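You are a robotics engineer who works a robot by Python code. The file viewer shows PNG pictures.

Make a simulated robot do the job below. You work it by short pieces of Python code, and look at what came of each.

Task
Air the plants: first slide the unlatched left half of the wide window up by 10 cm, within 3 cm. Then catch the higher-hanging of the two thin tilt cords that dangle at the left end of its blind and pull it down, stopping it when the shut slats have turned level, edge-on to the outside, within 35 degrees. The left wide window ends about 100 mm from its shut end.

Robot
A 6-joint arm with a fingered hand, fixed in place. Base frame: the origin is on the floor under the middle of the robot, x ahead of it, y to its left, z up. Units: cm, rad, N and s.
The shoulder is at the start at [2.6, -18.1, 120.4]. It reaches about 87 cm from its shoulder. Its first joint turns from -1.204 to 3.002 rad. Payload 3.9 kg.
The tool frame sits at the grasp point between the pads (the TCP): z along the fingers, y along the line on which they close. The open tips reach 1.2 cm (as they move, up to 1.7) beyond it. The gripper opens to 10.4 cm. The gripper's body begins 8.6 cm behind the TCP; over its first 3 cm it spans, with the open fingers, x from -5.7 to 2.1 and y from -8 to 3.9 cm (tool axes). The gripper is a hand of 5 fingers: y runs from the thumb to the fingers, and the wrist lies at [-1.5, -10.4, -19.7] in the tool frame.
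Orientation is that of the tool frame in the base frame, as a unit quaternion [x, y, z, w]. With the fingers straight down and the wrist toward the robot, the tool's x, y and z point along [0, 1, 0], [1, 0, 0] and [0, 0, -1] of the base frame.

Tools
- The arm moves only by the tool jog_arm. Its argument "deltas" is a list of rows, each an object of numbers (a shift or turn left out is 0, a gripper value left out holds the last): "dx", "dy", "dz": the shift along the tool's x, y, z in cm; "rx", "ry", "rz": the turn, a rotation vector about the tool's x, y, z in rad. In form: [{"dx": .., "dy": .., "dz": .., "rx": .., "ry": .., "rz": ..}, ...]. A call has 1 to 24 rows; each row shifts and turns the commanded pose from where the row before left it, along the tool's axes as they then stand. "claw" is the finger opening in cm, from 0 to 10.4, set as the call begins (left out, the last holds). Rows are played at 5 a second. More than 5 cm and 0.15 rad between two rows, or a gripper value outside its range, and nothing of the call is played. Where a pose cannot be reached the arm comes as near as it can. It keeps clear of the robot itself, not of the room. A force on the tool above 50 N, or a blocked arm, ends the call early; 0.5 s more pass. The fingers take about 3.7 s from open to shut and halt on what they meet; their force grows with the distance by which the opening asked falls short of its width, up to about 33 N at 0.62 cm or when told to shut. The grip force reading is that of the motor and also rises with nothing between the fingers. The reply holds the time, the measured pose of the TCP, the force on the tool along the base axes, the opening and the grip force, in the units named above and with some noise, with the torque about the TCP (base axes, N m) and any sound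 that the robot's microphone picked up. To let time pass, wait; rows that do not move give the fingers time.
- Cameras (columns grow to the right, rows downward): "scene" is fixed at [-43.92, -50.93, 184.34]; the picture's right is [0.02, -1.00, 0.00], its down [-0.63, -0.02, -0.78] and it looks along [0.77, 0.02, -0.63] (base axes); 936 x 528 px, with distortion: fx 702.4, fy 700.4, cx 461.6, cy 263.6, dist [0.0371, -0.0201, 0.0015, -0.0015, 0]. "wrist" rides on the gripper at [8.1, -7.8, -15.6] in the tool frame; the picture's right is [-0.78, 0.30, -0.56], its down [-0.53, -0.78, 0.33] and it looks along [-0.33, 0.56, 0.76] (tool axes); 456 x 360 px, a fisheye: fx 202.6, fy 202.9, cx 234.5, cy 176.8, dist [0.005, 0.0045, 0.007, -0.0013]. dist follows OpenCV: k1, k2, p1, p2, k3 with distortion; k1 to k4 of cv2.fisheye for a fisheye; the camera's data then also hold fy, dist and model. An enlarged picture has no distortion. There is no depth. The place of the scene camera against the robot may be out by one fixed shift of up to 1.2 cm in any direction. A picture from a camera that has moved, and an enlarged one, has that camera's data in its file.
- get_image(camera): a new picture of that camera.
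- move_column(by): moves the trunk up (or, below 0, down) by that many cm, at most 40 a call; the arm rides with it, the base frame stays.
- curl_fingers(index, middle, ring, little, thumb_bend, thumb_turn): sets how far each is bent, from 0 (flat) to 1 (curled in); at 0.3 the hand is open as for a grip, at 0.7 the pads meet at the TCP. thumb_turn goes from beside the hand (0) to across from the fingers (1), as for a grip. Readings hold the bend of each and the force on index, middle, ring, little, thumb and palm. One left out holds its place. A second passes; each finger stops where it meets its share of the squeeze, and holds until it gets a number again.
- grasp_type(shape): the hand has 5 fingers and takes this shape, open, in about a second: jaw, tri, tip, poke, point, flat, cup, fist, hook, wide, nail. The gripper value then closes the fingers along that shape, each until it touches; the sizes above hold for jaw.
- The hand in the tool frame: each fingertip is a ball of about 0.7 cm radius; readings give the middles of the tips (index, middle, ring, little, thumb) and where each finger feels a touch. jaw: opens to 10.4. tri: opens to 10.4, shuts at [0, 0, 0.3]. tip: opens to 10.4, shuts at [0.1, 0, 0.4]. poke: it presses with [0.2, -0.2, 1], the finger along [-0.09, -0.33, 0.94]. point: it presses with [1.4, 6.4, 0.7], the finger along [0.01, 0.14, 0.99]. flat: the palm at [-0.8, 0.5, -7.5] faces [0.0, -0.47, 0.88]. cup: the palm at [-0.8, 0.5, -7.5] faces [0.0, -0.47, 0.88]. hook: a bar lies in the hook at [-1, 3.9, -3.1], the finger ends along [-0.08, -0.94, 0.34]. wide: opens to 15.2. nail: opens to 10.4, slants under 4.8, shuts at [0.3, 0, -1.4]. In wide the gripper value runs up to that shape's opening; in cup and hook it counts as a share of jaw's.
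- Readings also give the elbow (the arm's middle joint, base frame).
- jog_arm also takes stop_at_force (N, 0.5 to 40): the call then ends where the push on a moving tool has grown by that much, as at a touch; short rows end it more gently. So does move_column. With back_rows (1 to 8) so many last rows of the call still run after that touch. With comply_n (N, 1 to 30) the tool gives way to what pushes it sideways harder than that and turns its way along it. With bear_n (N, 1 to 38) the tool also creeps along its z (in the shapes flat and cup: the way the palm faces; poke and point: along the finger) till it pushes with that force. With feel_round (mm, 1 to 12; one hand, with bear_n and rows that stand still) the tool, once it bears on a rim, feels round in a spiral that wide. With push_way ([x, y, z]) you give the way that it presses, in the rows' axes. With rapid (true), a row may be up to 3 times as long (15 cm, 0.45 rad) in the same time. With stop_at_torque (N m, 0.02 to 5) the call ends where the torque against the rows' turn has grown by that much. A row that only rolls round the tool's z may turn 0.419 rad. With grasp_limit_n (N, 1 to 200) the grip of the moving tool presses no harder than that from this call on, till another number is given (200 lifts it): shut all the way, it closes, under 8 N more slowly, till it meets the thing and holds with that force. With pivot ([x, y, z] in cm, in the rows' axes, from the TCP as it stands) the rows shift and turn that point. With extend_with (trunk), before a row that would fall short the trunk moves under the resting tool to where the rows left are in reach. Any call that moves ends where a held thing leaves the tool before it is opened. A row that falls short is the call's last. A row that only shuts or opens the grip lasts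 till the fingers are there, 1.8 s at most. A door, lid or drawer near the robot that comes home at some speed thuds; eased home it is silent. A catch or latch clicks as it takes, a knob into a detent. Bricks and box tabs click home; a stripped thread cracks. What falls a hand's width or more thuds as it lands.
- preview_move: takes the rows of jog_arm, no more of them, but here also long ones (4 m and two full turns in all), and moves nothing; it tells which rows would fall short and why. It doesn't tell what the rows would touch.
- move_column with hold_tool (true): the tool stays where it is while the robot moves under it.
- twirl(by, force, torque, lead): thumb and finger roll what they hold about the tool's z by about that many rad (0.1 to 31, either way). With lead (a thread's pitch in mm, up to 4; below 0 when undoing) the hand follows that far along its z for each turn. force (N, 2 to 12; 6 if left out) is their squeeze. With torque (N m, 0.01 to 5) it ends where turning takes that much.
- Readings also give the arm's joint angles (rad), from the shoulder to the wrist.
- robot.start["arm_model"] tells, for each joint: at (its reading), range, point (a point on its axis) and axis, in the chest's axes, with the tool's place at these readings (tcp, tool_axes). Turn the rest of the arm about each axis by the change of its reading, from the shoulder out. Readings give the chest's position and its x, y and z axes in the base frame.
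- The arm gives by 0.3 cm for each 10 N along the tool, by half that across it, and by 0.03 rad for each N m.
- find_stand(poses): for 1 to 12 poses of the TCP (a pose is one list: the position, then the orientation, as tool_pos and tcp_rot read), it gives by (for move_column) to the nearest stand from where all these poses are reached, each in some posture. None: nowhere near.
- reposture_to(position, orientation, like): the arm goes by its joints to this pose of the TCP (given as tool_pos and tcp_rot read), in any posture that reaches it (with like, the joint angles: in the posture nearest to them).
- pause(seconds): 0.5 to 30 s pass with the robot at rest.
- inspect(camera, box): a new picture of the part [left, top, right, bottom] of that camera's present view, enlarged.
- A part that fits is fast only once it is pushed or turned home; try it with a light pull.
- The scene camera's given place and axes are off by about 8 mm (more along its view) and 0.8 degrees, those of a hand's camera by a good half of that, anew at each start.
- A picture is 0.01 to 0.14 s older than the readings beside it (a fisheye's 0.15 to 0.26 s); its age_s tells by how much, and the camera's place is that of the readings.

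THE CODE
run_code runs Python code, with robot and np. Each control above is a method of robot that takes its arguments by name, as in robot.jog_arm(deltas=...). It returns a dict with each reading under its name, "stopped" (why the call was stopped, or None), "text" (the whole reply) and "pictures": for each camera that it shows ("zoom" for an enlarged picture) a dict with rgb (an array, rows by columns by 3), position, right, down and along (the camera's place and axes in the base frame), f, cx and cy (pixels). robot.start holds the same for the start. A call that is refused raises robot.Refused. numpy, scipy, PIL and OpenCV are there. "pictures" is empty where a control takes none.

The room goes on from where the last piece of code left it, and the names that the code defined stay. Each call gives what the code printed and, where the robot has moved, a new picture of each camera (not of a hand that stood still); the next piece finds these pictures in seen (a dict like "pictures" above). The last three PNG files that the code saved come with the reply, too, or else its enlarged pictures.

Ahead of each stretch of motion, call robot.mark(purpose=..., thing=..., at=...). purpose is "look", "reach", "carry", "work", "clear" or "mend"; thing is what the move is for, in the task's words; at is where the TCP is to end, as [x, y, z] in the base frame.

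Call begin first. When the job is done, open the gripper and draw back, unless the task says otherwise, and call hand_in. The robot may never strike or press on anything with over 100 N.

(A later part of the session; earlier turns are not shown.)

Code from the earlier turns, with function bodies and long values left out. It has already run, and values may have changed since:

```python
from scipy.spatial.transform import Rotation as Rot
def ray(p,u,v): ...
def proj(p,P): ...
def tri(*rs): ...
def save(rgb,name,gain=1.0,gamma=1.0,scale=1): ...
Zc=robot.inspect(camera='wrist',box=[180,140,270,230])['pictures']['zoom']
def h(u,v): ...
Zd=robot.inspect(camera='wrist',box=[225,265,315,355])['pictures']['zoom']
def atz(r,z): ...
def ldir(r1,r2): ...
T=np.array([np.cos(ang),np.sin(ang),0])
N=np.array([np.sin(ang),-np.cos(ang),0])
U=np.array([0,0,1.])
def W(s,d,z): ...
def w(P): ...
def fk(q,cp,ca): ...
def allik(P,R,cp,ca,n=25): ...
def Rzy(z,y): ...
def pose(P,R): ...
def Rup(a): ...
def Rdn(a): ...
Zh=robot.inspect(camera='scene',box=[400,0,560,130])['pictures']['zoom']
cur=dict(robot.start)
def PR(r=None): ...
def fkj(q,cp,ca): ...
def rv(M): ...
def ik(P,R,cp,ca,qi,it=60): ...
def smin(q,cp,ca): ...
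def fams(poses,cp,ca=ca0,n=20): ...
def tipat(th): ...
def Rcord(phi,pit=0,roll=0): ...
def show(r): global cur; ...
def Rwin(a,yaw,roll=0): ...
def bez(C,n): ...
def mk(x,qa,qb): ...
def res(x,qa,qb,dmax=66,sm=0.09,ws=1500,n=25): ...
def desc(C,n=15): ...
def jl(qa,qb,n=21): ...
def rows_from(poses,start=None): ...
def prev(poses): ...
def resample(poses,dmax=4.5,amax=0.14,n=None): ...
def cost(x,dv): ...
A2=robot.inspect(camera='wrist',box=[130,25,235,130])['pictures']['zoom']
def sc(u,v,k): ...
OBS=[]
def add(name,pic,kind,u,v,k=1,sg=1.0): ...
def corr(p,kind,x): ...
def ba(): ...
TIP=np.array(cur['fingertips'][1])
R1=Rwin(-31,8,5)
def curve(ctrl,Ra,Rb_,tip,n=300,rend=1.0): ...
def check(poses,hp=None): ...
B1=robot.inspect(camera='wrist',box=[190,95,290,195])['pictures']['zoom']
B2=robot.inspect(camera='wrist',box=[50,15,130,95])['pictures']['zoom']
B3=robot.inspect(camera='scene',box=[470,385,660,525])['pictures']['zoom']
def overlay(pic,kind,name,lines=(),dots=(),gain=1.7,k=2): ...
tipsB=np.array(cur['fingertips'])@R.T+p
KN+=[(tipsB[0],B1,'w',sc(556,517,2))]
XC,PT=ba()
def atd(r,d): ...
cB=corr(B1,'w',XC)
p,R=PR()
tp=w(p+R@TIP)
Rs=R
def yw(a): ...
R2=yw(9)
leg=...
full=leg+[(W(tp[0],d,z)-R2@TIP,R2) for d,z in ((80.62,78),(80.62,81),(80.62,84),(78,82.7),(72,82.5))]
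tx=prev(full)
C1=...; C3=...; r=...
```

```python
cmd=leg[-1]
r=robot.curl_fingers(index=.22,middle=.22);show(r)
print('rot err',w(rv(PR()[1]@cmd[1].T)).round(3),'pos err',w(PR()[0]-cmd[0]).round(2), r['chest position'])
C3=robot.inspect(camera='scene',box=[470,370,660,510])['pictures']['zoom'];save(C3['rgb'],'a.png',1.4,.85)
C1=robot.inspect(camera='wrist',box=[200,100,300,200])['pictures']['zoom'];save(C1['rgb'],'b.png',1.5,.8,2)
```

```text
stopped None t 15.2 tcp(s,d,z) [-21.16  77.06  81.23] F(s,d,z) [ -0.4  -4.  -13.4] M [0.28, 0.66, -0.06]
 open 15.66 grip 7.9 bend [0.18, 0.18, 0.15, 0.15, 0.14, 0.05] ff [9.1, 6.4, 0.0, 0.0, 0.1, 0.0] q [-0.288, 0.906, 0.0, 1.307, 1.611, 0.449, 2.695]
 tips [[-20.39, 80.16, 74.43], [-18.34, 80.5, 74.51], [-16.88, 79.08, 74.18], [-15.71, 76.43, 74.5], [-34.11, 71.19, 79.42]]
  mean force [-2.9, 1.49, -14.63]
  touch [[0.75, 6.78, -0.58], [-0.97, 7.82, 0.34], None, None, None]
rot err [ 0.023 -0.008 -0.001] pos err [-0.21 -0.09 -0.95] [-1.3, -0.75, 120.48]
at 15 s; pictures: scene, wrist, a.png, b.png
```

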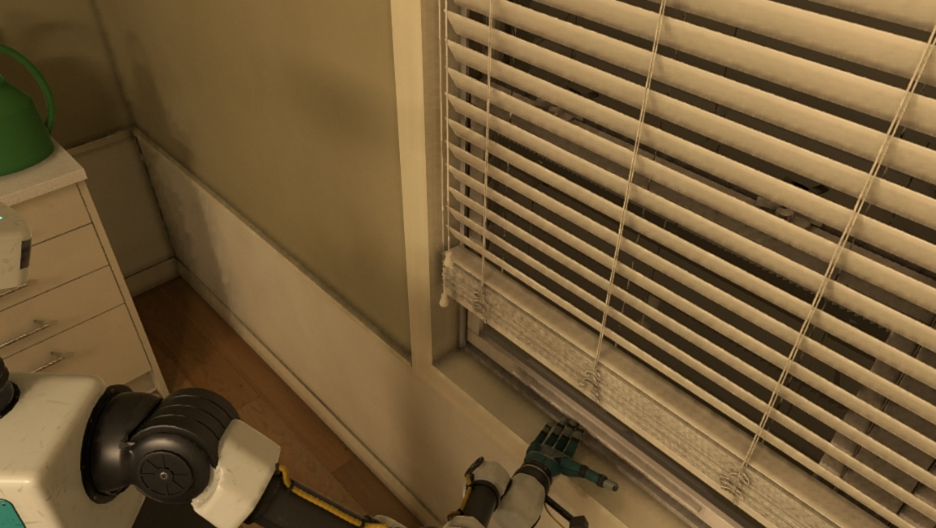

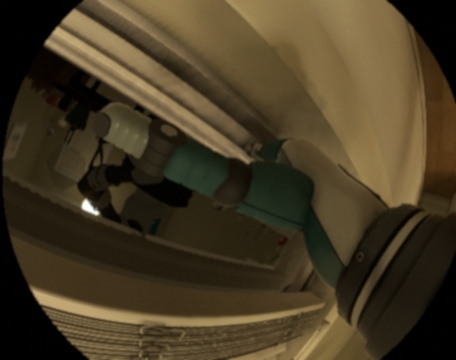

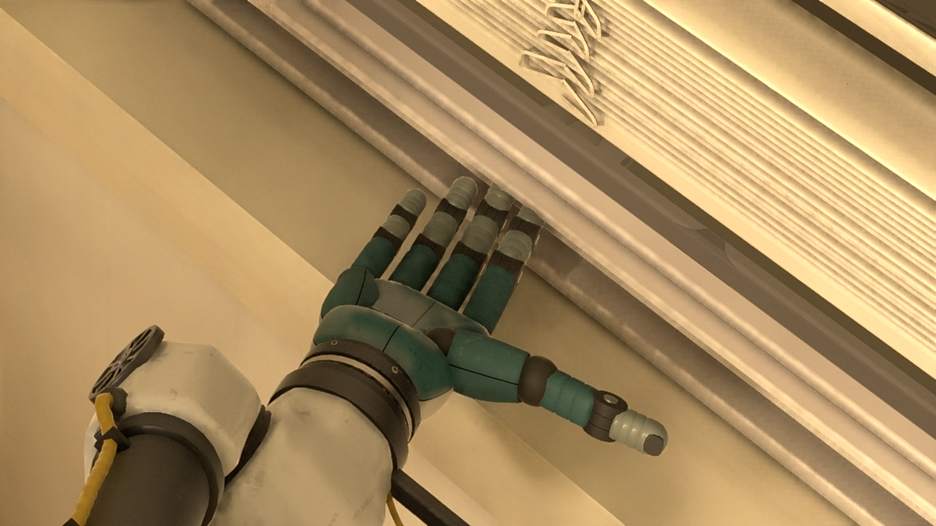

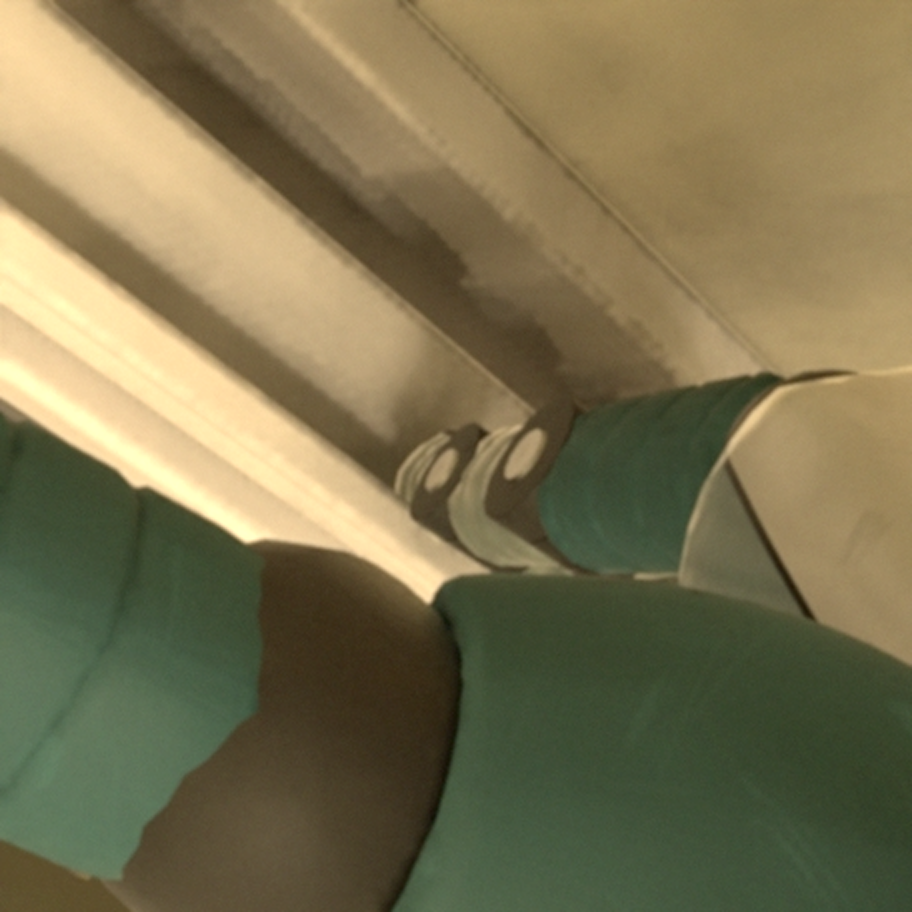

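```python
zs=np.cumsum([.3,.6]+[.85]*8+[.55,.3])
leg=[(cmd[0]+U*z,cmd[1]) for z in zs];print(zs[-1])
r=robot.jog_arm(deltas=rows_from(leg,cmd),stop_at_force=20);show(r);cmd=leg[-1]
print('rot err',w(rv(PR()[1]@cmd[1].T)).round(3),'pos err',w(PR()[0]-cmd[0]).round(2), r['chest position'])
D3=robot.inspect(camera='scene',box=[440,300,700,500])['pictures']['zoom'];save(D3['rgb'],'a.png',1.4,.85)
D1=robot.inspect(camera='wrist',box=[30,0,130,100])['pictures']['zoom'];save(D1['rgb'],'b.png',1.3,.8,2)
```

```text
8.549999999999999
stopped None t 19.3 tcp(s,d,z) [-20.86  76.97  89.88] F(s,d,z) [ -3.3  -2.7 -14.6] M [0.16, 0.73, -0.03]
 open 15.66 grip 9.4 bend [0.18, 0.17, 0.15, 0.15, 0.14, 0.05] ff [8.1, 9.4, 0.1, 0.1, 0.1, 0.0] q [-0.668, 1.379, 0.0, 1.604, 2.168, 0.766, 2.632]
 tips [[-20.29, 80.27, 83.1], [-18.27, 80.34, 82.99], [-16.48, 79.02, 82.68], [-15.44, 76.35, 83.12], [-33.79, 71.03, 88.16]]
  touch [[0.87, 7.02, -0.49], [-0.96, 8.09, 0.31], None, None, None]
  joints allow a turn about the tool's z of [0.175, -1.92]
rot err [ 0.024 -0.014 -0.006] pos err [ 0.09 -0.19 -0.85] [-1.3, -0.75, 120.4]
at 19 s; pictures: scene, wrist, a.png, b.png
```

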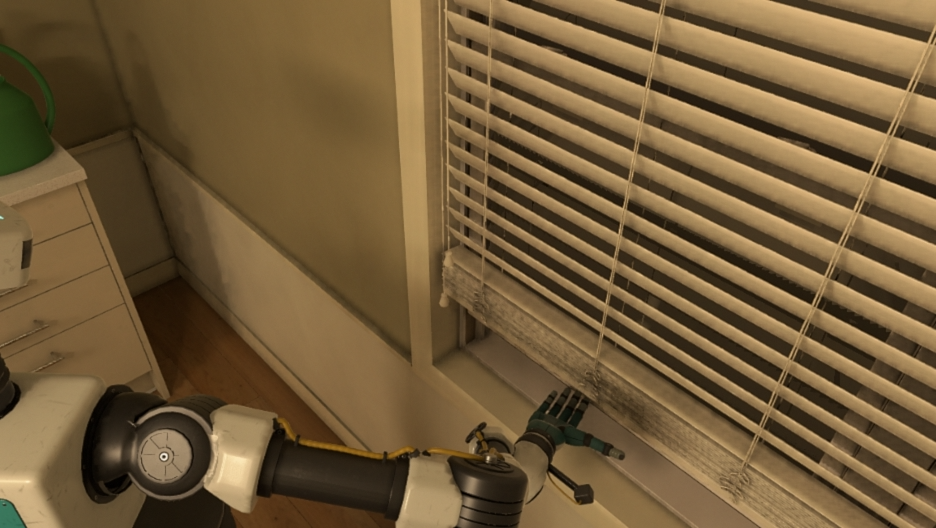

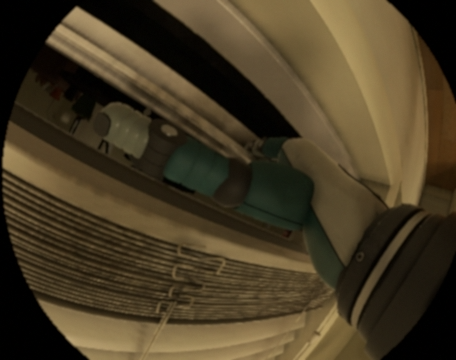

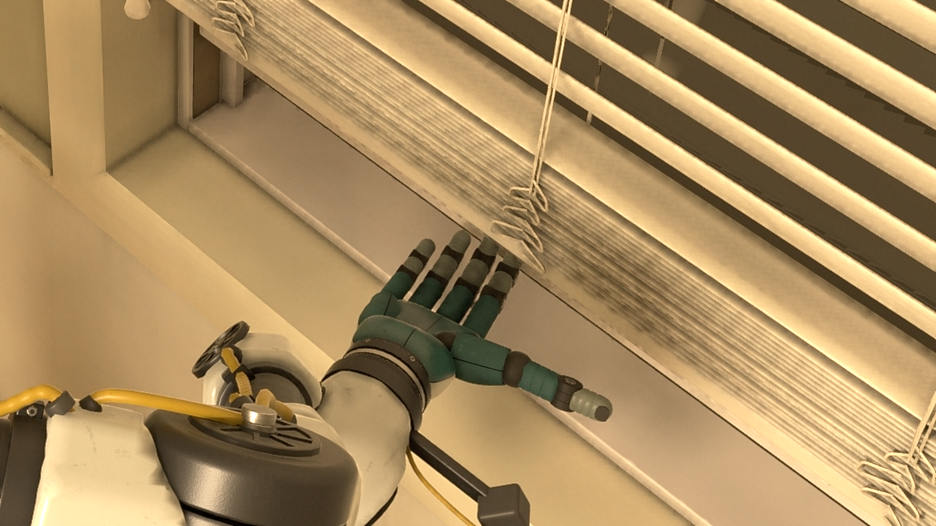

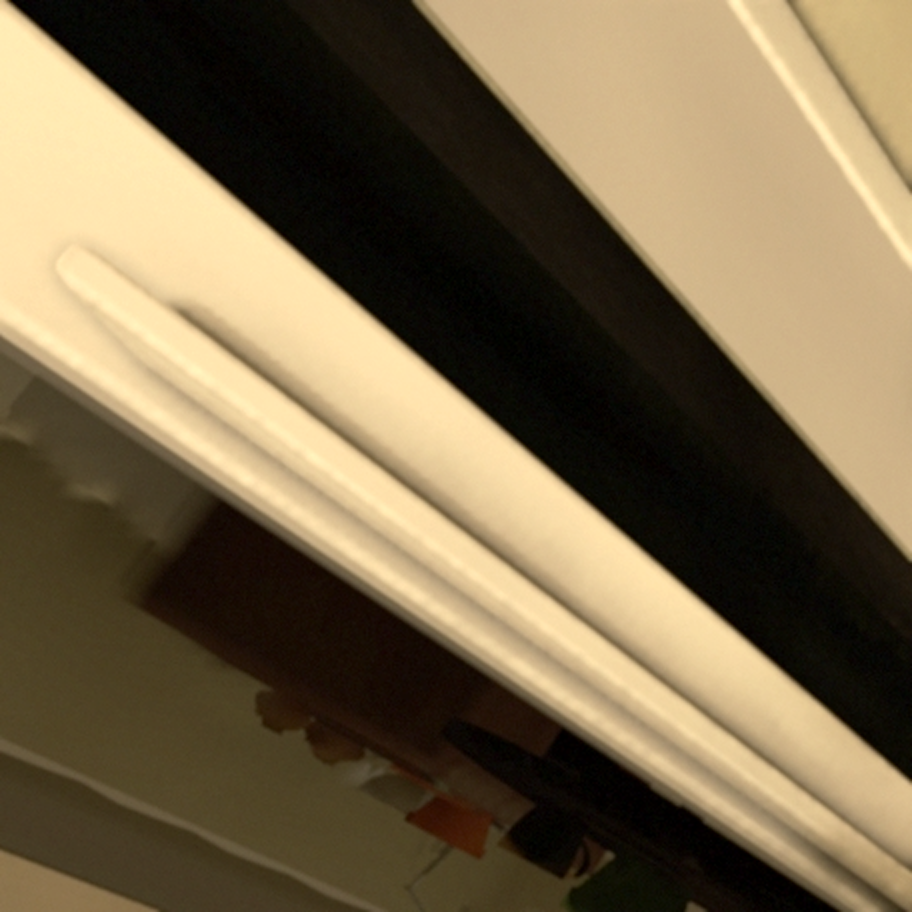

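```python
print('lip now',atd(ray(corr(D1,'w',XC),*sc(57,268,2)),80.1).round(2),'before',atd(ray(corr(B2,'w',XC),*sc(508,690,2)),80.1).round(2))
cA=corr(A2,'w',XC)
for nm,uv in (('top',(615,788)),('neck',(648,785)),('wide',(738,775)),('bot',(756,775)),('wl',(735,730)),('wr',(740,821)),('nl',(650,760)),('nr',(652,811))):
    o,v=ray(cA,*sc(*uv,2));print(nm,w(o+v*((PT['lotop']-o)[:2]@v[:2])/(v[:2]@v[:2])).round(2))
cp=np.array(cur['chest position']);ca=cur['chest axes']
G=W(6.65,70.2,105.5);qC=np.array([0.06,1.03,0,2.04,2.6,1.08,-0.1])
for phi in (35,45,52):
    for pit in (0,-10,-20):
        R=Rcord(phi,pit);o=[];q=qC
        for P in (G-9*R[:,2],G-7*U,G-7*U-9*R[:,2],G):
            q,e=ik(P,R,cp,ca,qC);o.append(('%.2f/%.2f'%(smin(q,cp,ca),q[4])) if e<.1 else 'X')
        print(phi,pit,o,q.round(2))
```

```text
lip now [-45.3  80.1  84.3] before [-45.35  80.1   74.57]
top [ 8.07 70.19 96.3 ]
neck [ 8.08 70.18 95.61]
wide [ 8.1  70.16 93.67]
bot [ 8.13 70.13 93.27]
wl [ 7.48 70.81 93.6 ]
wr [ 8.69 69.44 93.77]
nl [ 7.75 70.53 95.48]
nr [ 8.42 69.78 95.62]
35 0 ['0.18/2.72', '0.35/2.47', '0.25/2.47', '0.31/2.65'] [ 0.16  0.83  0.    2.1   2.65  1.28 -0.46]
35 -10 ['0.23/2.38', '0.33/2.21', '0.30/2.16', '0.33/2.41'] [ 0.12  0.73  0.    2.06  2.41  1.16 -0.29]
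35 -20 ['0.28/2.06', '0.29/1.91', '0.30/1.82', '0.32/2.14'] [ 0.12  0.61  0.    1.99  2.14  1.05 -0.1 ]
45 0 ['X', '0.35/2.59', '0.19/2.57', '0.28/2.80'] [ 0.06  1.05  0.    2.1   2.8   1.14 -0.28]
45 -10 ['0.16/2.49', '0.33/2.31', '0.27/2.24', '0.31/2.53'] [ 0.03  0.92  0.    2.07  2.53  1.05 -0.13]
45 -20 ['0.25/2.16', '0.27/1.98', '0.28/1.89', '0.32/2.25'] [0.04 0.78 0.   2.01 2.25 0.95 0.05]
52 0 ['X', '0.33/2.64', '0.10/2.56', '0.23/2.84'] [-0.02  1.2   0.    2.08  2.84  1.01 -0.12]
52 -10 ['0.03/2.55', '0.31/2.34', '0.23/2.23', '0.29/2.57'] [-0.03  1.05  0.    2.06  2.57  0.95  0.02]
52 -20 ['0.21/2.16', '0.26/2.00', '0.27/1.88', '0.31/2.28'] [-0.01  0.88  0.    2.    2.28  0.87  0.18]
at 19 s; pictures: none, as the robot has not moved
```

```python
G=W(6.65,70.2,105.9);RG=Rcord(45,-18);fG=(N+T)/np.sqrt(2)
tc=w(cmd[0]+cmd[1]@TIP);print(tc)
R3=Rot.from_rotvec(N*np.radians(-10)).as_matrix()@cmd[1]
def slerp(Ra,Rb_,u): return Ra@Rot.from_rotvec(rv(Ra.T@Rb_)*u).as_matrix()
way=[(0,-.05,-.7,0),(0,-.15,-1.7,0),(0,-.5,-2.6,0),(.2,-1.6,-3.1,0),(.8,-3.8,-3.2,.02),(2,-6.5,-3.0,.06),(3.6,-9,-2.5,.11),(5,-10.5,-2,.15)]
legR=[(W(*(tc+np.array(x[:3])))-slerp(cmd[1],RG,x[3])@TIP,slerp(cmd[1],RG,x[3])) for x in way]
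Ppre=G-8.5*fG-0.8*U
legC=resample(curve([w(legR[-1][0]),(-9,62,92),(-3,61.5,101),w(Ppre)],legR[-1][1],RG,np.zeros(3)),3.5,.11)
check(legR+legC)
tx=robot.preview_move(deltas=rows_from((legR+legC)[:24],cmd))['text'];print(len(legR+legC),tx)
```

```text
[-18.10087377  80.62        83.55      ]
[-21.   77.1  90. ] maxd [-18.2  80.6  83.3] [-0.61  1.31  0.    1.57  2.09  0.72  2.64] 0.0 0.17
[-21.  77.  89.] maxd [-18.2  80.5  82.3] [-0.56  1.25  0.    1.55  2.04  0.68  2.62] 0.0 0.19
[-21.   76.7  88.1] maxd [-18.2  80.2  81.4] [-0.54  1.2   0.    1.54  2.    0.66  2.61] 0.0 0.2
[-20.8  75.6  87.6] maxd [-18.   79.1  80.9] [-0.56  1.2   0.    1.57  2.01  0.69  2.6 ] 0.0 0.2
[-19.9  73.3  87.6] maxd [-17.4  76.9  80.8] [-0.64  1.23  0.    1.65  2.07  0.79  2.53] 0.0 0.2
[-18.3  70.4  87.8] maxd [-16.2  74.2  81. ] [-0.71  1.26  0.    1.77  2.14  0.91  2.4 ] 0.0 0.19
[-16.1  67.6  88.3] maxd [-14.6  71.6  81.5] [-0.73  1.26  0.    1.88  2.19  1.01  2.24] 0.0 0.19
[-14.3  65.9  88.8] maxd [-13.2  70.1  82. ] [-0.72  1.22  0.    1.95  2.21  1.05  2.09] 0.0 0.2
[-13.   65.   89.7] maxd [-12.6  69.5  83. ] [-0.7   1.21  0.    1.99  2.24  1.09  1.92] 0.0 0.21
[-11.6  64.2  90.8] maxd [-11.9  69.   84.3] [-0.68  1.19  0.    2.04  2.26  1.14  1.76] 0.0 0.21
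[-10.2  63.6  92.1] maxd [-11.3  68.6  85.9] [-0.65  1.18  0.    2.08  2.27  1.18  1.6 ] 0.0 0.21
[-8.9 63.1 93.6] maxd [-10.6  68.4  87.7] [-0.63  1.18  0.    2.12  2.28  1.22  1.44] 0.0 0.2
[-7.5 62.8 95.1] maxd [-9.9 68.2 89.6] [-0.6   1.17  0.    2.16  2.29  1.26  1.29] 0.0 0.2
[-6.2 62.6 96.6] maxd [-9.2 68.2 91.6] [-0.57  1.17  0.    2.19  2.3   1.29  1.14] 0.0 0.2
[-4.9 62.5 98.2] maxd [-8.5 68.3 93.7] [-0.53  1.17  0.    2.22  2.31  1.32  0.99] 0.0 0.2
[-3.7 62.6 99.7] maxd [-7.8 68.4 95.9] [-0.49  1.17  0.    2.24  2.31  1.34  0.85] 0.0 0.19
[ -2.5  62.8 101.3] maxd [-7.  68.7 98.1] [-0.45  1.17  0.    2.26  2.32  1.35  0.71] 0.0 0.19
[ -1.4  63.1 102.7] maxd [ -6.3  69.  100.2] [-0.41  1.16  0.    2.26  2.32  1.35  0.57] 0.0 0.19
[ -0.3  63.6 104. ] maxd [ -5.6  69.5 102.3] [-0.36  1.16  0.    2.26  2.32  1.34  0.44] 0.0 0.19
[  0.6  64.2 105.1] maxd [ -4.8  70.1 104.2] [-0.32  1.15  0.    2.26  2.31  1.32  0.31] 0.0 0.2
20 every row is in reach
fingertips at the last pose, as now bent (base frame): [[44.7, -52.7, 105.7], [45.8, -53.3, 104.0], [45.5, -53.2, 101.9], [44.4, -51.9, 99.6], [34.1, -41.0, 112.5]]
at 19 s; pictures: scene, wrist
```

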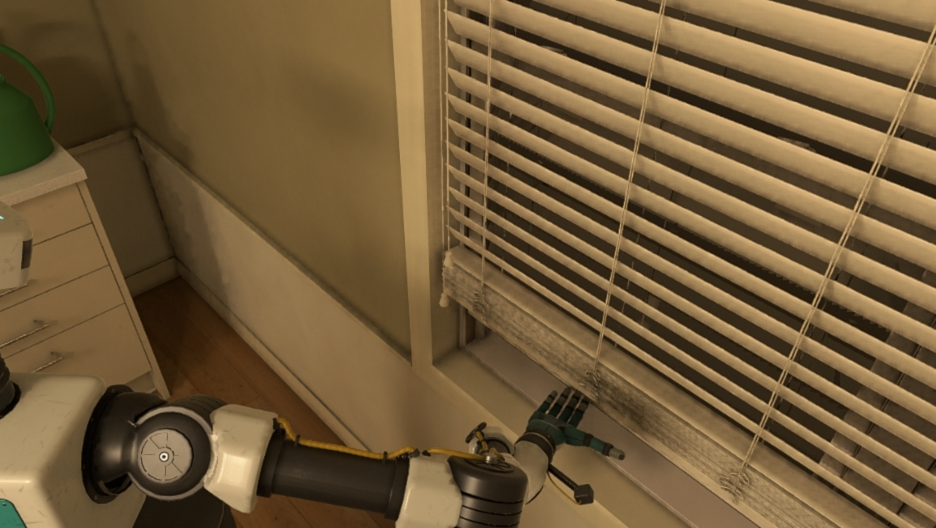

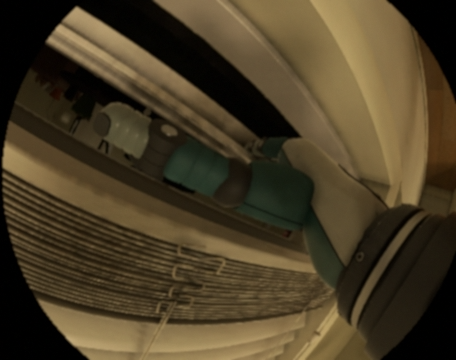

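```python
robot.mark(purpose='clear',thing='left half of the wide window',at=[float(x) for x in legR[-1][0]])
r=robot.jog_arm(deltas=rows_from(legR,cmd));show(r);cmd=legR[-1]
print('rot err',w(rv(PR()[1]@cmd[1].T)).round(3),'pos err',w(PR()[0]-cmd[0]).round(2))
E1=robot.inspect(camera='wrist',box=[110,20,280,180])['pictures']['zoom']
overlay(E1,'w','a.png',[((80,83.73),(255,0,0)),((80.7,71.3),(0,255,0))],gain=1.4)
```

```text
stopped None t 21.4 tcp(s,d,z) [-14.25  65.93  88.77] F(s,d,z) [-0.1  0.7  0.3] M [0.01, 0.01, 0.02]
 open 15.0 grip 0.1 bend [0.31, 0.28, 0.15, 0.15, 0.14, 0.05] ff [0.0, 0.0, 0.1, 0.1, 0.0, 0.0] q [-0.703, 1.211, 0.0, 1.95, 2.22, 1.042, 2.061]
 tips [[-14.94, 69.59, 84.12], [-12.83, 69.63, 83.89], [-11.45, 68.98, 81.14], [-10.28, 66.33, 81.06], [-27.1, 59.59, 88.93]]
  joints allow a turn about the tool's z of [0.524, -2.443]
rot err [-0.004 -0.006 -0.007] pos err [ 0.05 -0.   -0.04]
at 21 s; pictures: scene, wrist, a.png
```

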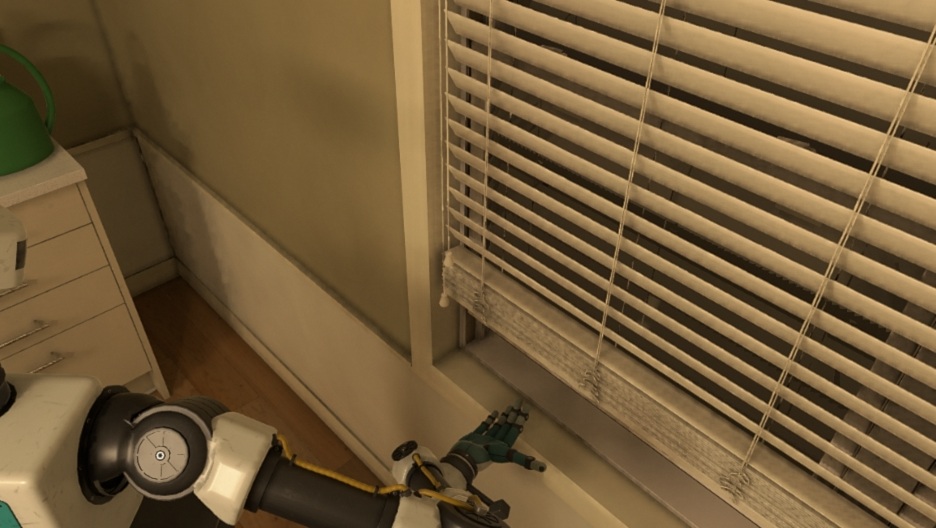

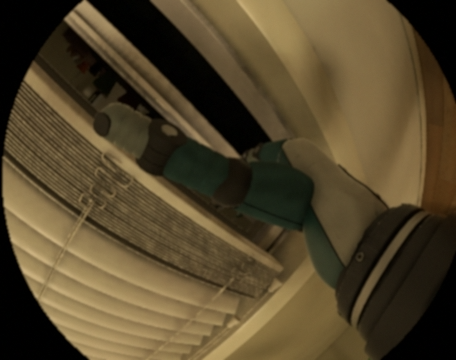

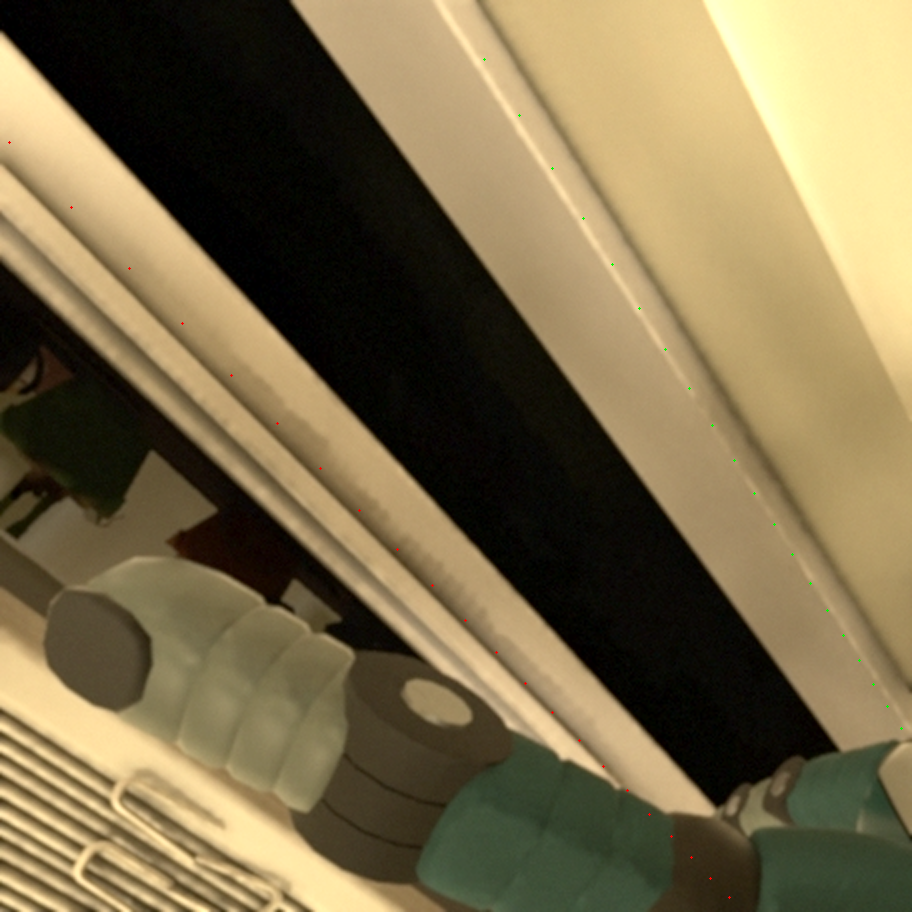

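```python
print('lip bottom',atd(ray(corr(E1,'w',XC),*sc(490,657,2)),80).round(2))
robot.mark(purpose='reach',thing='higher-hanging tilt cord',at=[float(x) for x in G])
r=robot.grasp_type(shape='tip');show(r);print(r['fingertips'])
Ppre=G-6.5*fG-0.5*U
legC=resample(curve([w(cmd[0]),(-9,62,92),(-2.5,61.5,103),w(Ppre)],cmd[1],RG,np.zeros(3)),3.0,.10)
check(legC[::3]+legC[-1:])
tx=robot.preview_move(deltas=rows_from(legC,cmd))['text'];print(tx)
if tx.startswith('every'):
    r=robot.jog_arm(deltas=rows_from(legC,cmd),claw=4.5);show(r);cmd=legC[-1];print(r['fingertips'])
    F1=robot.inspect(camera='wrist',box=[130,130,290,290])['pictures']['zoom']
    F3=robot.inspect(camera='scene',box=[385,215,525,325])['pictures']['zoom']
    p,R=PR();tipsF=np.array(cur['fingertips'])@R.T+p
    overlay(F1,'w','a.png',(),list(tipsF)+[PT['hitop'],PT['lotop']],1.4);overlay(F3,'s','b.png',(),list(tipsF)+[PT['hitop'],PT['lotop']],1.3,1.5)
```

```text
lip bottom [-21.03  80.    83.99]
stopped None t 22.3 tcp(s,d,z) [-14.17  66.02  88.78] F(s,d,z) [ 0.   0.6 -0.5] M [0.01, 0.0, 0.0]
 open 9.74 grip 0.0 bend [0.31, 0.9, 0.92, 0.92, 0.33, 0.92] ff [0.0, 0.0, 0.1, 0.0, 0.1, 0.0] q [-0.703, 1.211, 0.0, 1.951, 2.218, 1.04, 2.063]
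 tips [[-13.97, 69.41, 84.05], [-14.49, 62.31, 86.69], [-13.2, 61.12, 86.35], [-12.03, 60.2, 86.0], [-15.14, 63.02, 94.04]]
[[-0.01, 5.82, 0.18], [-0.91, -0.34, -4.16], [-2.5, -0.69, -4.92], [-3.9, -0.89, -5.5], [0.92, -6.06, 0.18]]
[-13.1  65.1  89.7] maxd [-13.3  68.6  85.1] [-0.68  1.18  0.    1.98  2.23  1.06  1.92] 0.0 0.22
[-9.2 63.3 93.5] maxd [-10.8  67.3  89.6] [-0.62  1.17  0.    2.11  2.29  1.2   1.48] 0.0 0.21
[-5.2 62.7 98.2] maxd [-7.9 67.  95.4] [-0.52  1.18  0.    2.21  2.33  1.3   1.05] 0.0 0.2
[ -1.4  63.5 102.6] maxd [ -4.9  67.8 101.1] [-0.38  1.14  0.    2.24  2.35  1.31  0.63] 0.0 0.2
[  2.1  65.6 105.4] maxd [ -1.9  69.8 105.4] [-0.22  1.04  0.    2.2   2.31  1.2   0.22] 0.0 0.24
[  2.1  65.6 105.4] maxd [ -1.9  69.8 105.4] [-0.22  1.04  0.    2.2   2.31  1.2   0.22] 0.0 0.24
every row is in reach
fingertips at the last pose, as now bent (base frame): [[47.6, -51.0, 105.5], [43.4, -44.8, 103.0], [43.2, -44.5, 101.2], [42.9, -44.4, 99.8], [47.7, -39.2, 105.5]]
stopped None t 25.9 tcp(s,d,z) [  1.97  65.83 105.33] F(s,d,z) [-0.3  0.   0.8] M [-0.01, 0.01, -0.02]
 open 4.41 grip 0.1 bend [0.52, 0.93, 0.95, 0.96, 0.53, 1.0] ff [0.0, 0.1, 0.0, 0.0, 0.1, 0.0] q [-0.209, 1.033, 0.0, 2.204, 2.304, 1.211, 0.201]
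 tips [[0.07, 68.18, 105.51], [-0.63, 62.53, 103.0], [-0.77, 62.18, 101.23], [-0.84, 61.94, 99.89], [4.28, 63.9, 105.42]]
  joints allow a turn about the tool's z of [0.524, -2.793]
[[0.04, 3.0, 0.39], [-0.9, -0.47, -4.69], [-2.47, -0.63, -5.58], [-3.67, -0.76, -6.21], [0.03, -3.0, 0.27]]
at 26 s; pictures: scene, wrist, a.png, b.png
```

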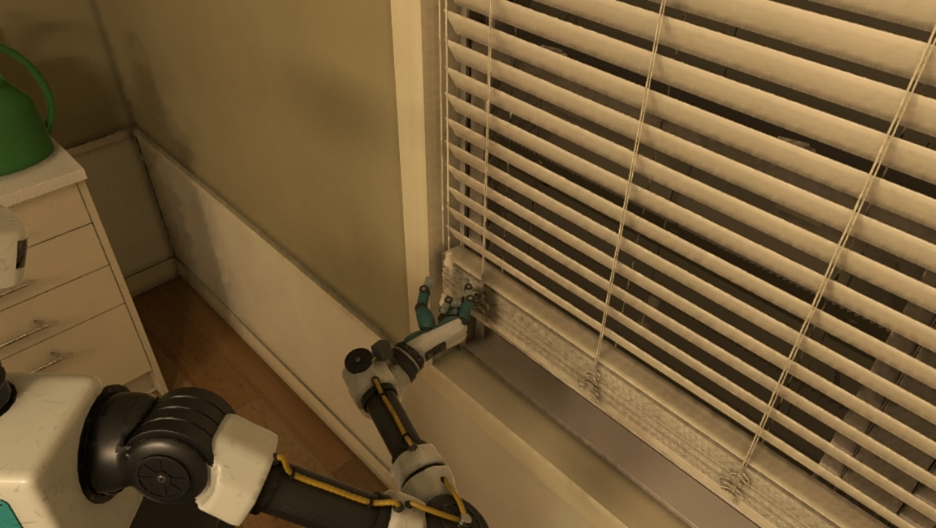

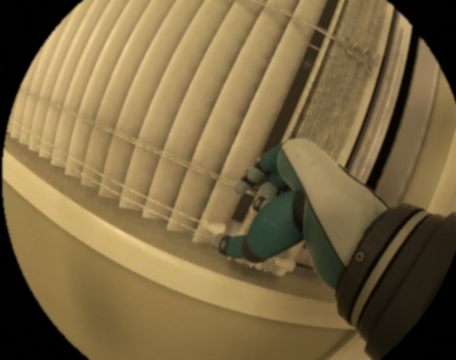

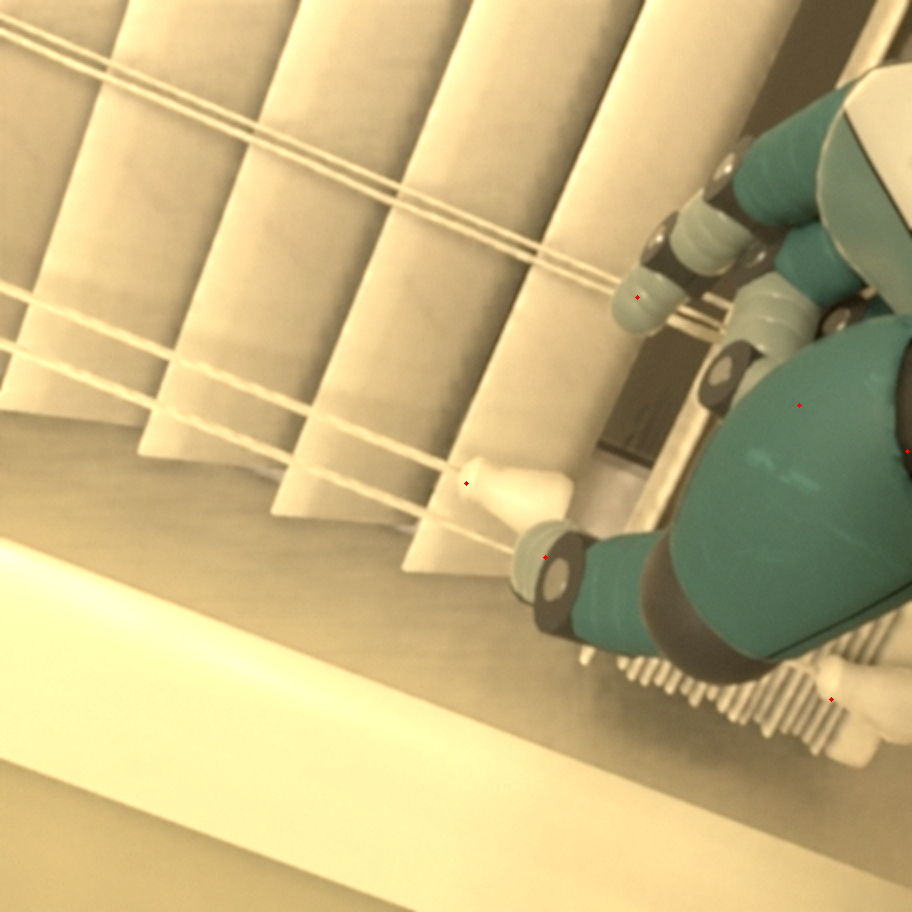

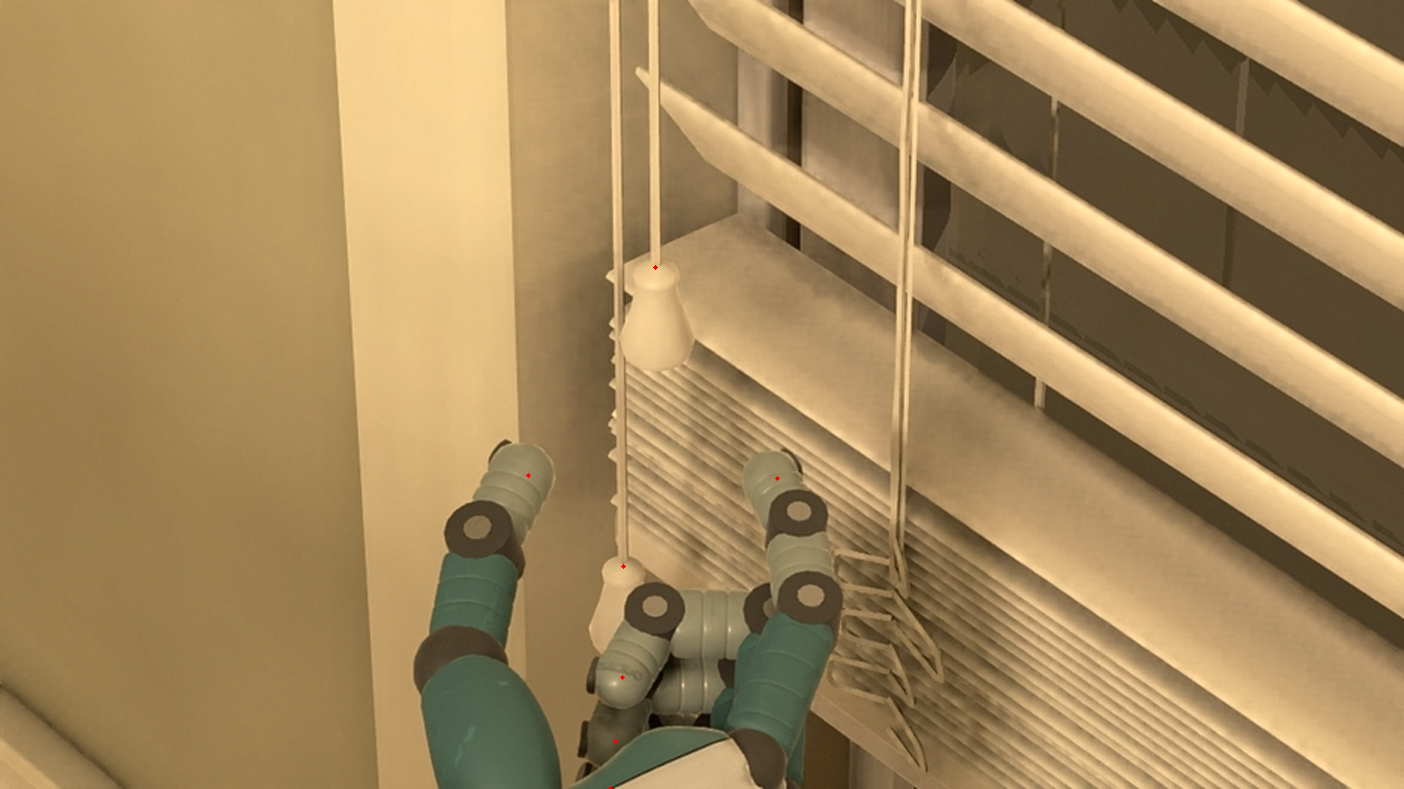

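```python
add('hitop',F1,'w',464,474,2,.6);add('lotop',F1,'w',820,677,2,.8);add('hitop',F3,'s',655,267,1.5);add('lotop',F3,'s',623,566,1.5)
add('slatU',F1,'w',402,570,2);add('slatU',F3,'s',638,69,1.5);add('slatU',Zc,'w',711,85,2)
KN+=[(tipsF[0],F1,'w',sc(641,306,2)),(tipsF[4],F1,'w',sc(547,556,2))]*2+[(tipsF[0],F3,'s',sc(771,479,1.5)),(tipsF[4],F3,'s',sc(522,475,1.5))]*3
XC,PT=ba()
for n in ('hitop','lotop','slatU','loop'): print(n,w(PT[n]).round(2))
for n,p_,k,uv,sg in OBS:
    if n in('hitop','lotop'):
        o,v=ray(corr(p_,k,XC),*uv);e=PT[n]-o;print(n,k,w(e-v*(e@v)).round(2))
print('local',w(tri(ray(corr(F1,'w',XC),*sc(464,474,2)),ray(corr(F3,'s',XC),*sc(655,267,1.5)))[0]).round(2))
def ats(r,s):
    o,v=r;return w(o+v*(s-o@T)/(v@T))
sE=w(PT['slatU'])[0]
a_=ats(ray(corr(F3,'s',XC),*sc(638,69,1.5)),sE);b_=ats(ray(corr(F3,'s',XC),*sc(706,162,1.5)),sE);print(a_,b_,np.linalg.norm(a_-b_),np.degrees(np.arctan2(a_[2]-b_[2],b_[1]-a_[1])))
a_=ats(ray(corr(Zh,'s',XC),326,157),sE);b_=ats(ray(corr(Zh,'s',XC),372,244),sE);print(a_,b_,np.linalg.norm(a_-b_),np.degrees(np.arctan2(a_[2]-b_[2],b_[1]-a_[1])))
print((proj(corr(F1,'w',XC),tipsF[[0,4]])*2).round(),(proj(corr(F3,'s',XC),tipsF[[0,4]])*1.5).round())
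```

```text
cost 51.5 [-0.586 -0.753 -0.433 -0.005 -0.002 -0.01   0.163  0.337 -0.468  0.01
 -0.009 -0.013]
hitop [  6.55  70.11 107.27]
lotop [ 7.8  70.12 96.44]
slatU [ 12.68  74.98 107.62]
loop [-0.27 73.58 92.27]
lotop s [-0.03  0.07  0.02]
lotop w [-0.02  0.04  0.13]
lotop w [-0.11  0.06  0.02]
hitop s [ 0.02 -0.    0.02]
hitop w [-0.    0.02  0.02]
hitop w [-0.01  0.01 -0.01]
lotop w [ 0.04 -0.07 -0.09]
hitop s [ 0.03 -0.01  0.02]
lotop s [-0.02  0.05  0.02]
local [  6.54  70.1  107.27]
[ 12.68257212  75.04787354 107.57158173] [ 12.68257212  77.45132065 103.29125147] 4.908949497224745 60.68536538586061
[ 12.68257212  75.19618273 143.01262891] [ 12.68257212  77.5791017  138.85898373] 4.788639794516593 60.15738971760987
[[638. 295.]
 [547. 550.]] [[774. 480.]
 [526. 477.]]
at 26 s; pictures: none, as the robot has not moved
```

```python
PIN=np.array([0.05,0,0.33])
Gt=W(6.55,70.1,106.05)-RG@PIN
err=PR()[0]-cmd[0];print(w(err).round(2))
Gc=Gt-0.6*err
robot.mark(purpose='reach',thing='higher-hanging tilt cord',at=[float(x) for x in Gt])
leg=[(cmd[0]+(Gc-cmd[0])*u,RG) for u in (.12,.32,.54,.73,.87,.96,1)]
r=robot.jog_arm(deltas=rows_from(leg,cmd),claw=3.4);show(r);cmd=leg[-1]
p,R=PR();mid=w(p+R@PIN);print('pinch at',mid.round(2))
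G1=robot.inspect(camera='wrist',box=[180,150,290,260])['pictures']['zoom'];save(G1['rgb'],'a.png',1.2,.9,2)
G3=robot.inspect(camera='scene',box=[400,215,500,303])['pictures']['zoom'];save(G3['rgb'],'b.png',1.3,.9)
```

```text
[-0.09  0.22 -0.07]
stopped None t 28.2 tcp(s,d,z) [  6.48  69.83 105.87] F(s,d,z) [ 0.4 -0.4 -0.5] M [0.0, 0.0, -0.04]
 open 3.2 grip 0.1 bend [0.56, 0.93, 0.95, 0.96, 0.58, 1.0] ff [0.0, 0.0, 0.0, 0.0, 0.0, 0.0] q [0.033, 0.805, 0.0, 2.042, 2.304, 0.991, 0.0]
 tips [[5.12, 71.75, 106.07], [3.88, 66.54, 103.55], [3.74, 66.18, 101.78], [3.73, 65.85, 100.45], [8.49, 68.31, 105.94]]
  joints allow a turn about the tool's z of [0.524, -3.491]
pinch at [  6.69  70.04 106.02]
at 28 s; pictures: scene, wrist, a.png, b.png
```

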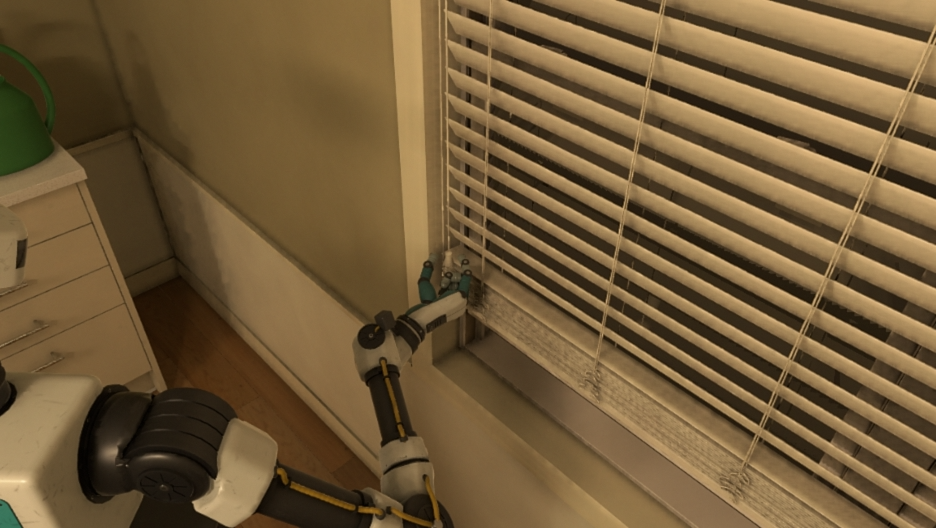

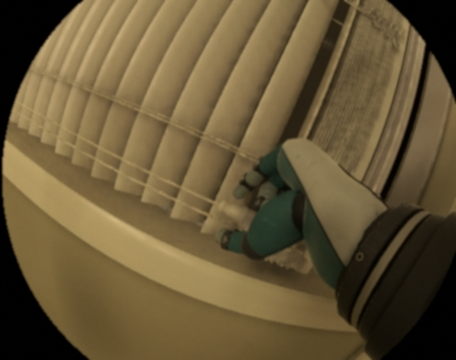

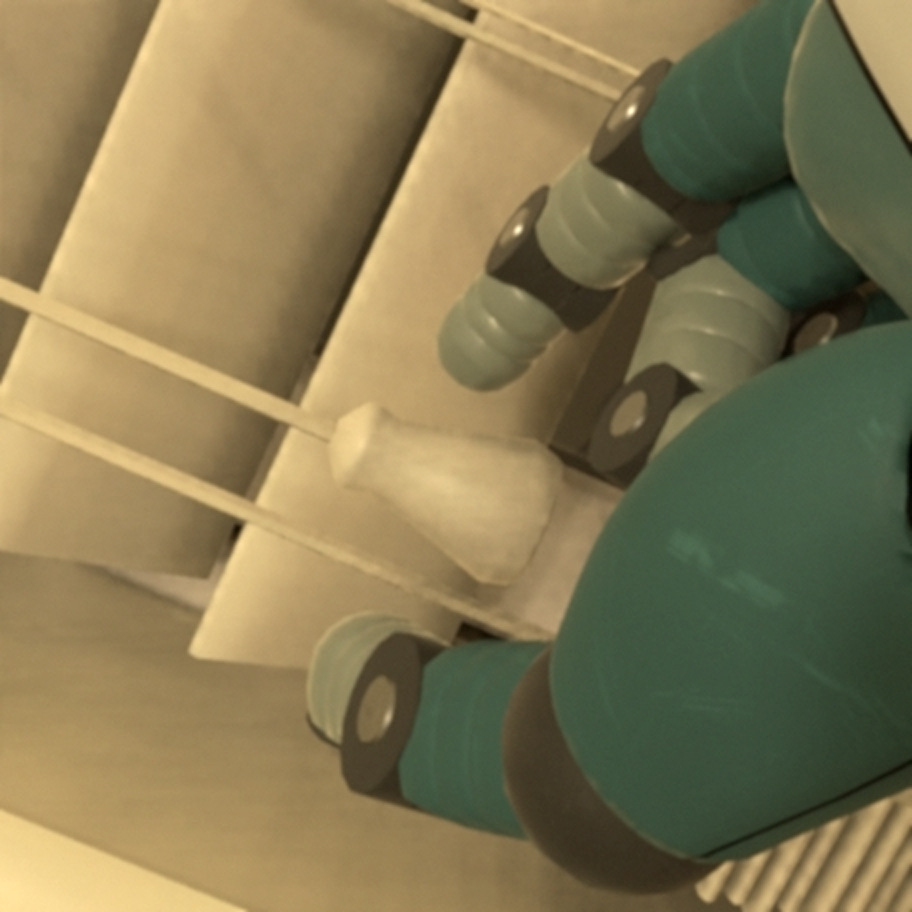

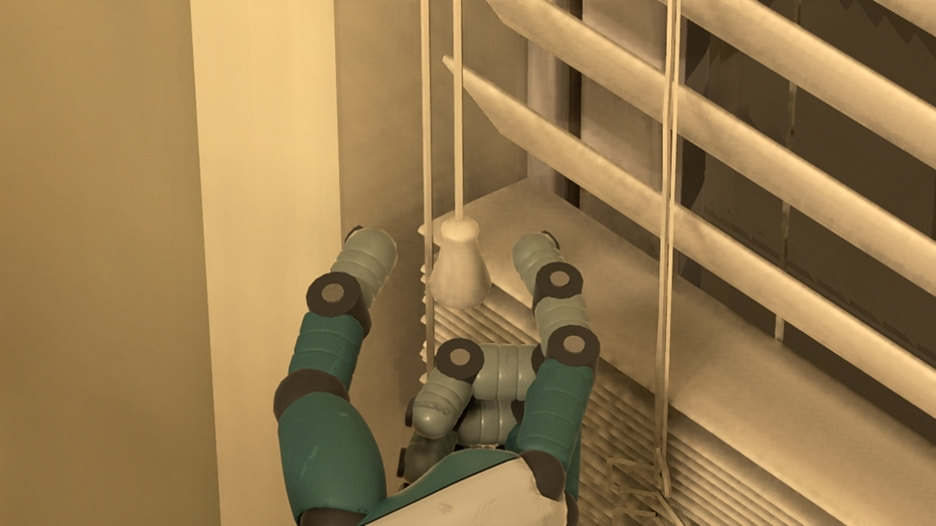

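```python
r=robot.jog_arm(deltas=[{'dx':0,'claw':0}] if False else [{'dx':0}],claw=0,grasp_limit_n=10);show(r)
def looks():
    global G1,G3
    G1=robot.inspect(camera='wrist',box=[180,150,290,260])['pictures']['zoom'];save(G1['rgb'],'a.png',1.2,.9,2)
    G3=robot.inspect(camera='scene',box=[400,220,520,320])['pictures']['zoom'];save(G3['rgb'],'b.png',1.3,.9)
looks()
```

```text
stopped None t 29.9 tcp(s,d,z) [  6.48  69.79 105.9 ] F(s,d,z) [ 1.  -1.6  1.5] M [0.02, -0.05, -0.04]
 open 0.72 grip 10.1 bend [0.68, 0.96, 0.98, 0.99, 0.66, 1.0] ff [9.3, 0.0, 0.1, 0.0, 9.6, 0.1] q [0.031, 0.806, 0.0, 2.044, 2.304, 0.993, 0.002]
 tips [[6.18, 70.61, 106.15], [3.48, 66.18, 103.39], [3.5, 65.84, 101.6], [3.39, 65.58, 100.37], [7.59, 69.08, 106.02]]
  mean force [0.28, 0.03, 0.39]
  touch [[0.12, 0.46, 0.21], None, None, None, [0.04, -0.92, 0.0]]
  joints allow a turn about the tool's z of [0.524, -3.491]
at 30 s; pictures: scene, wrist, a.png, b.png
```

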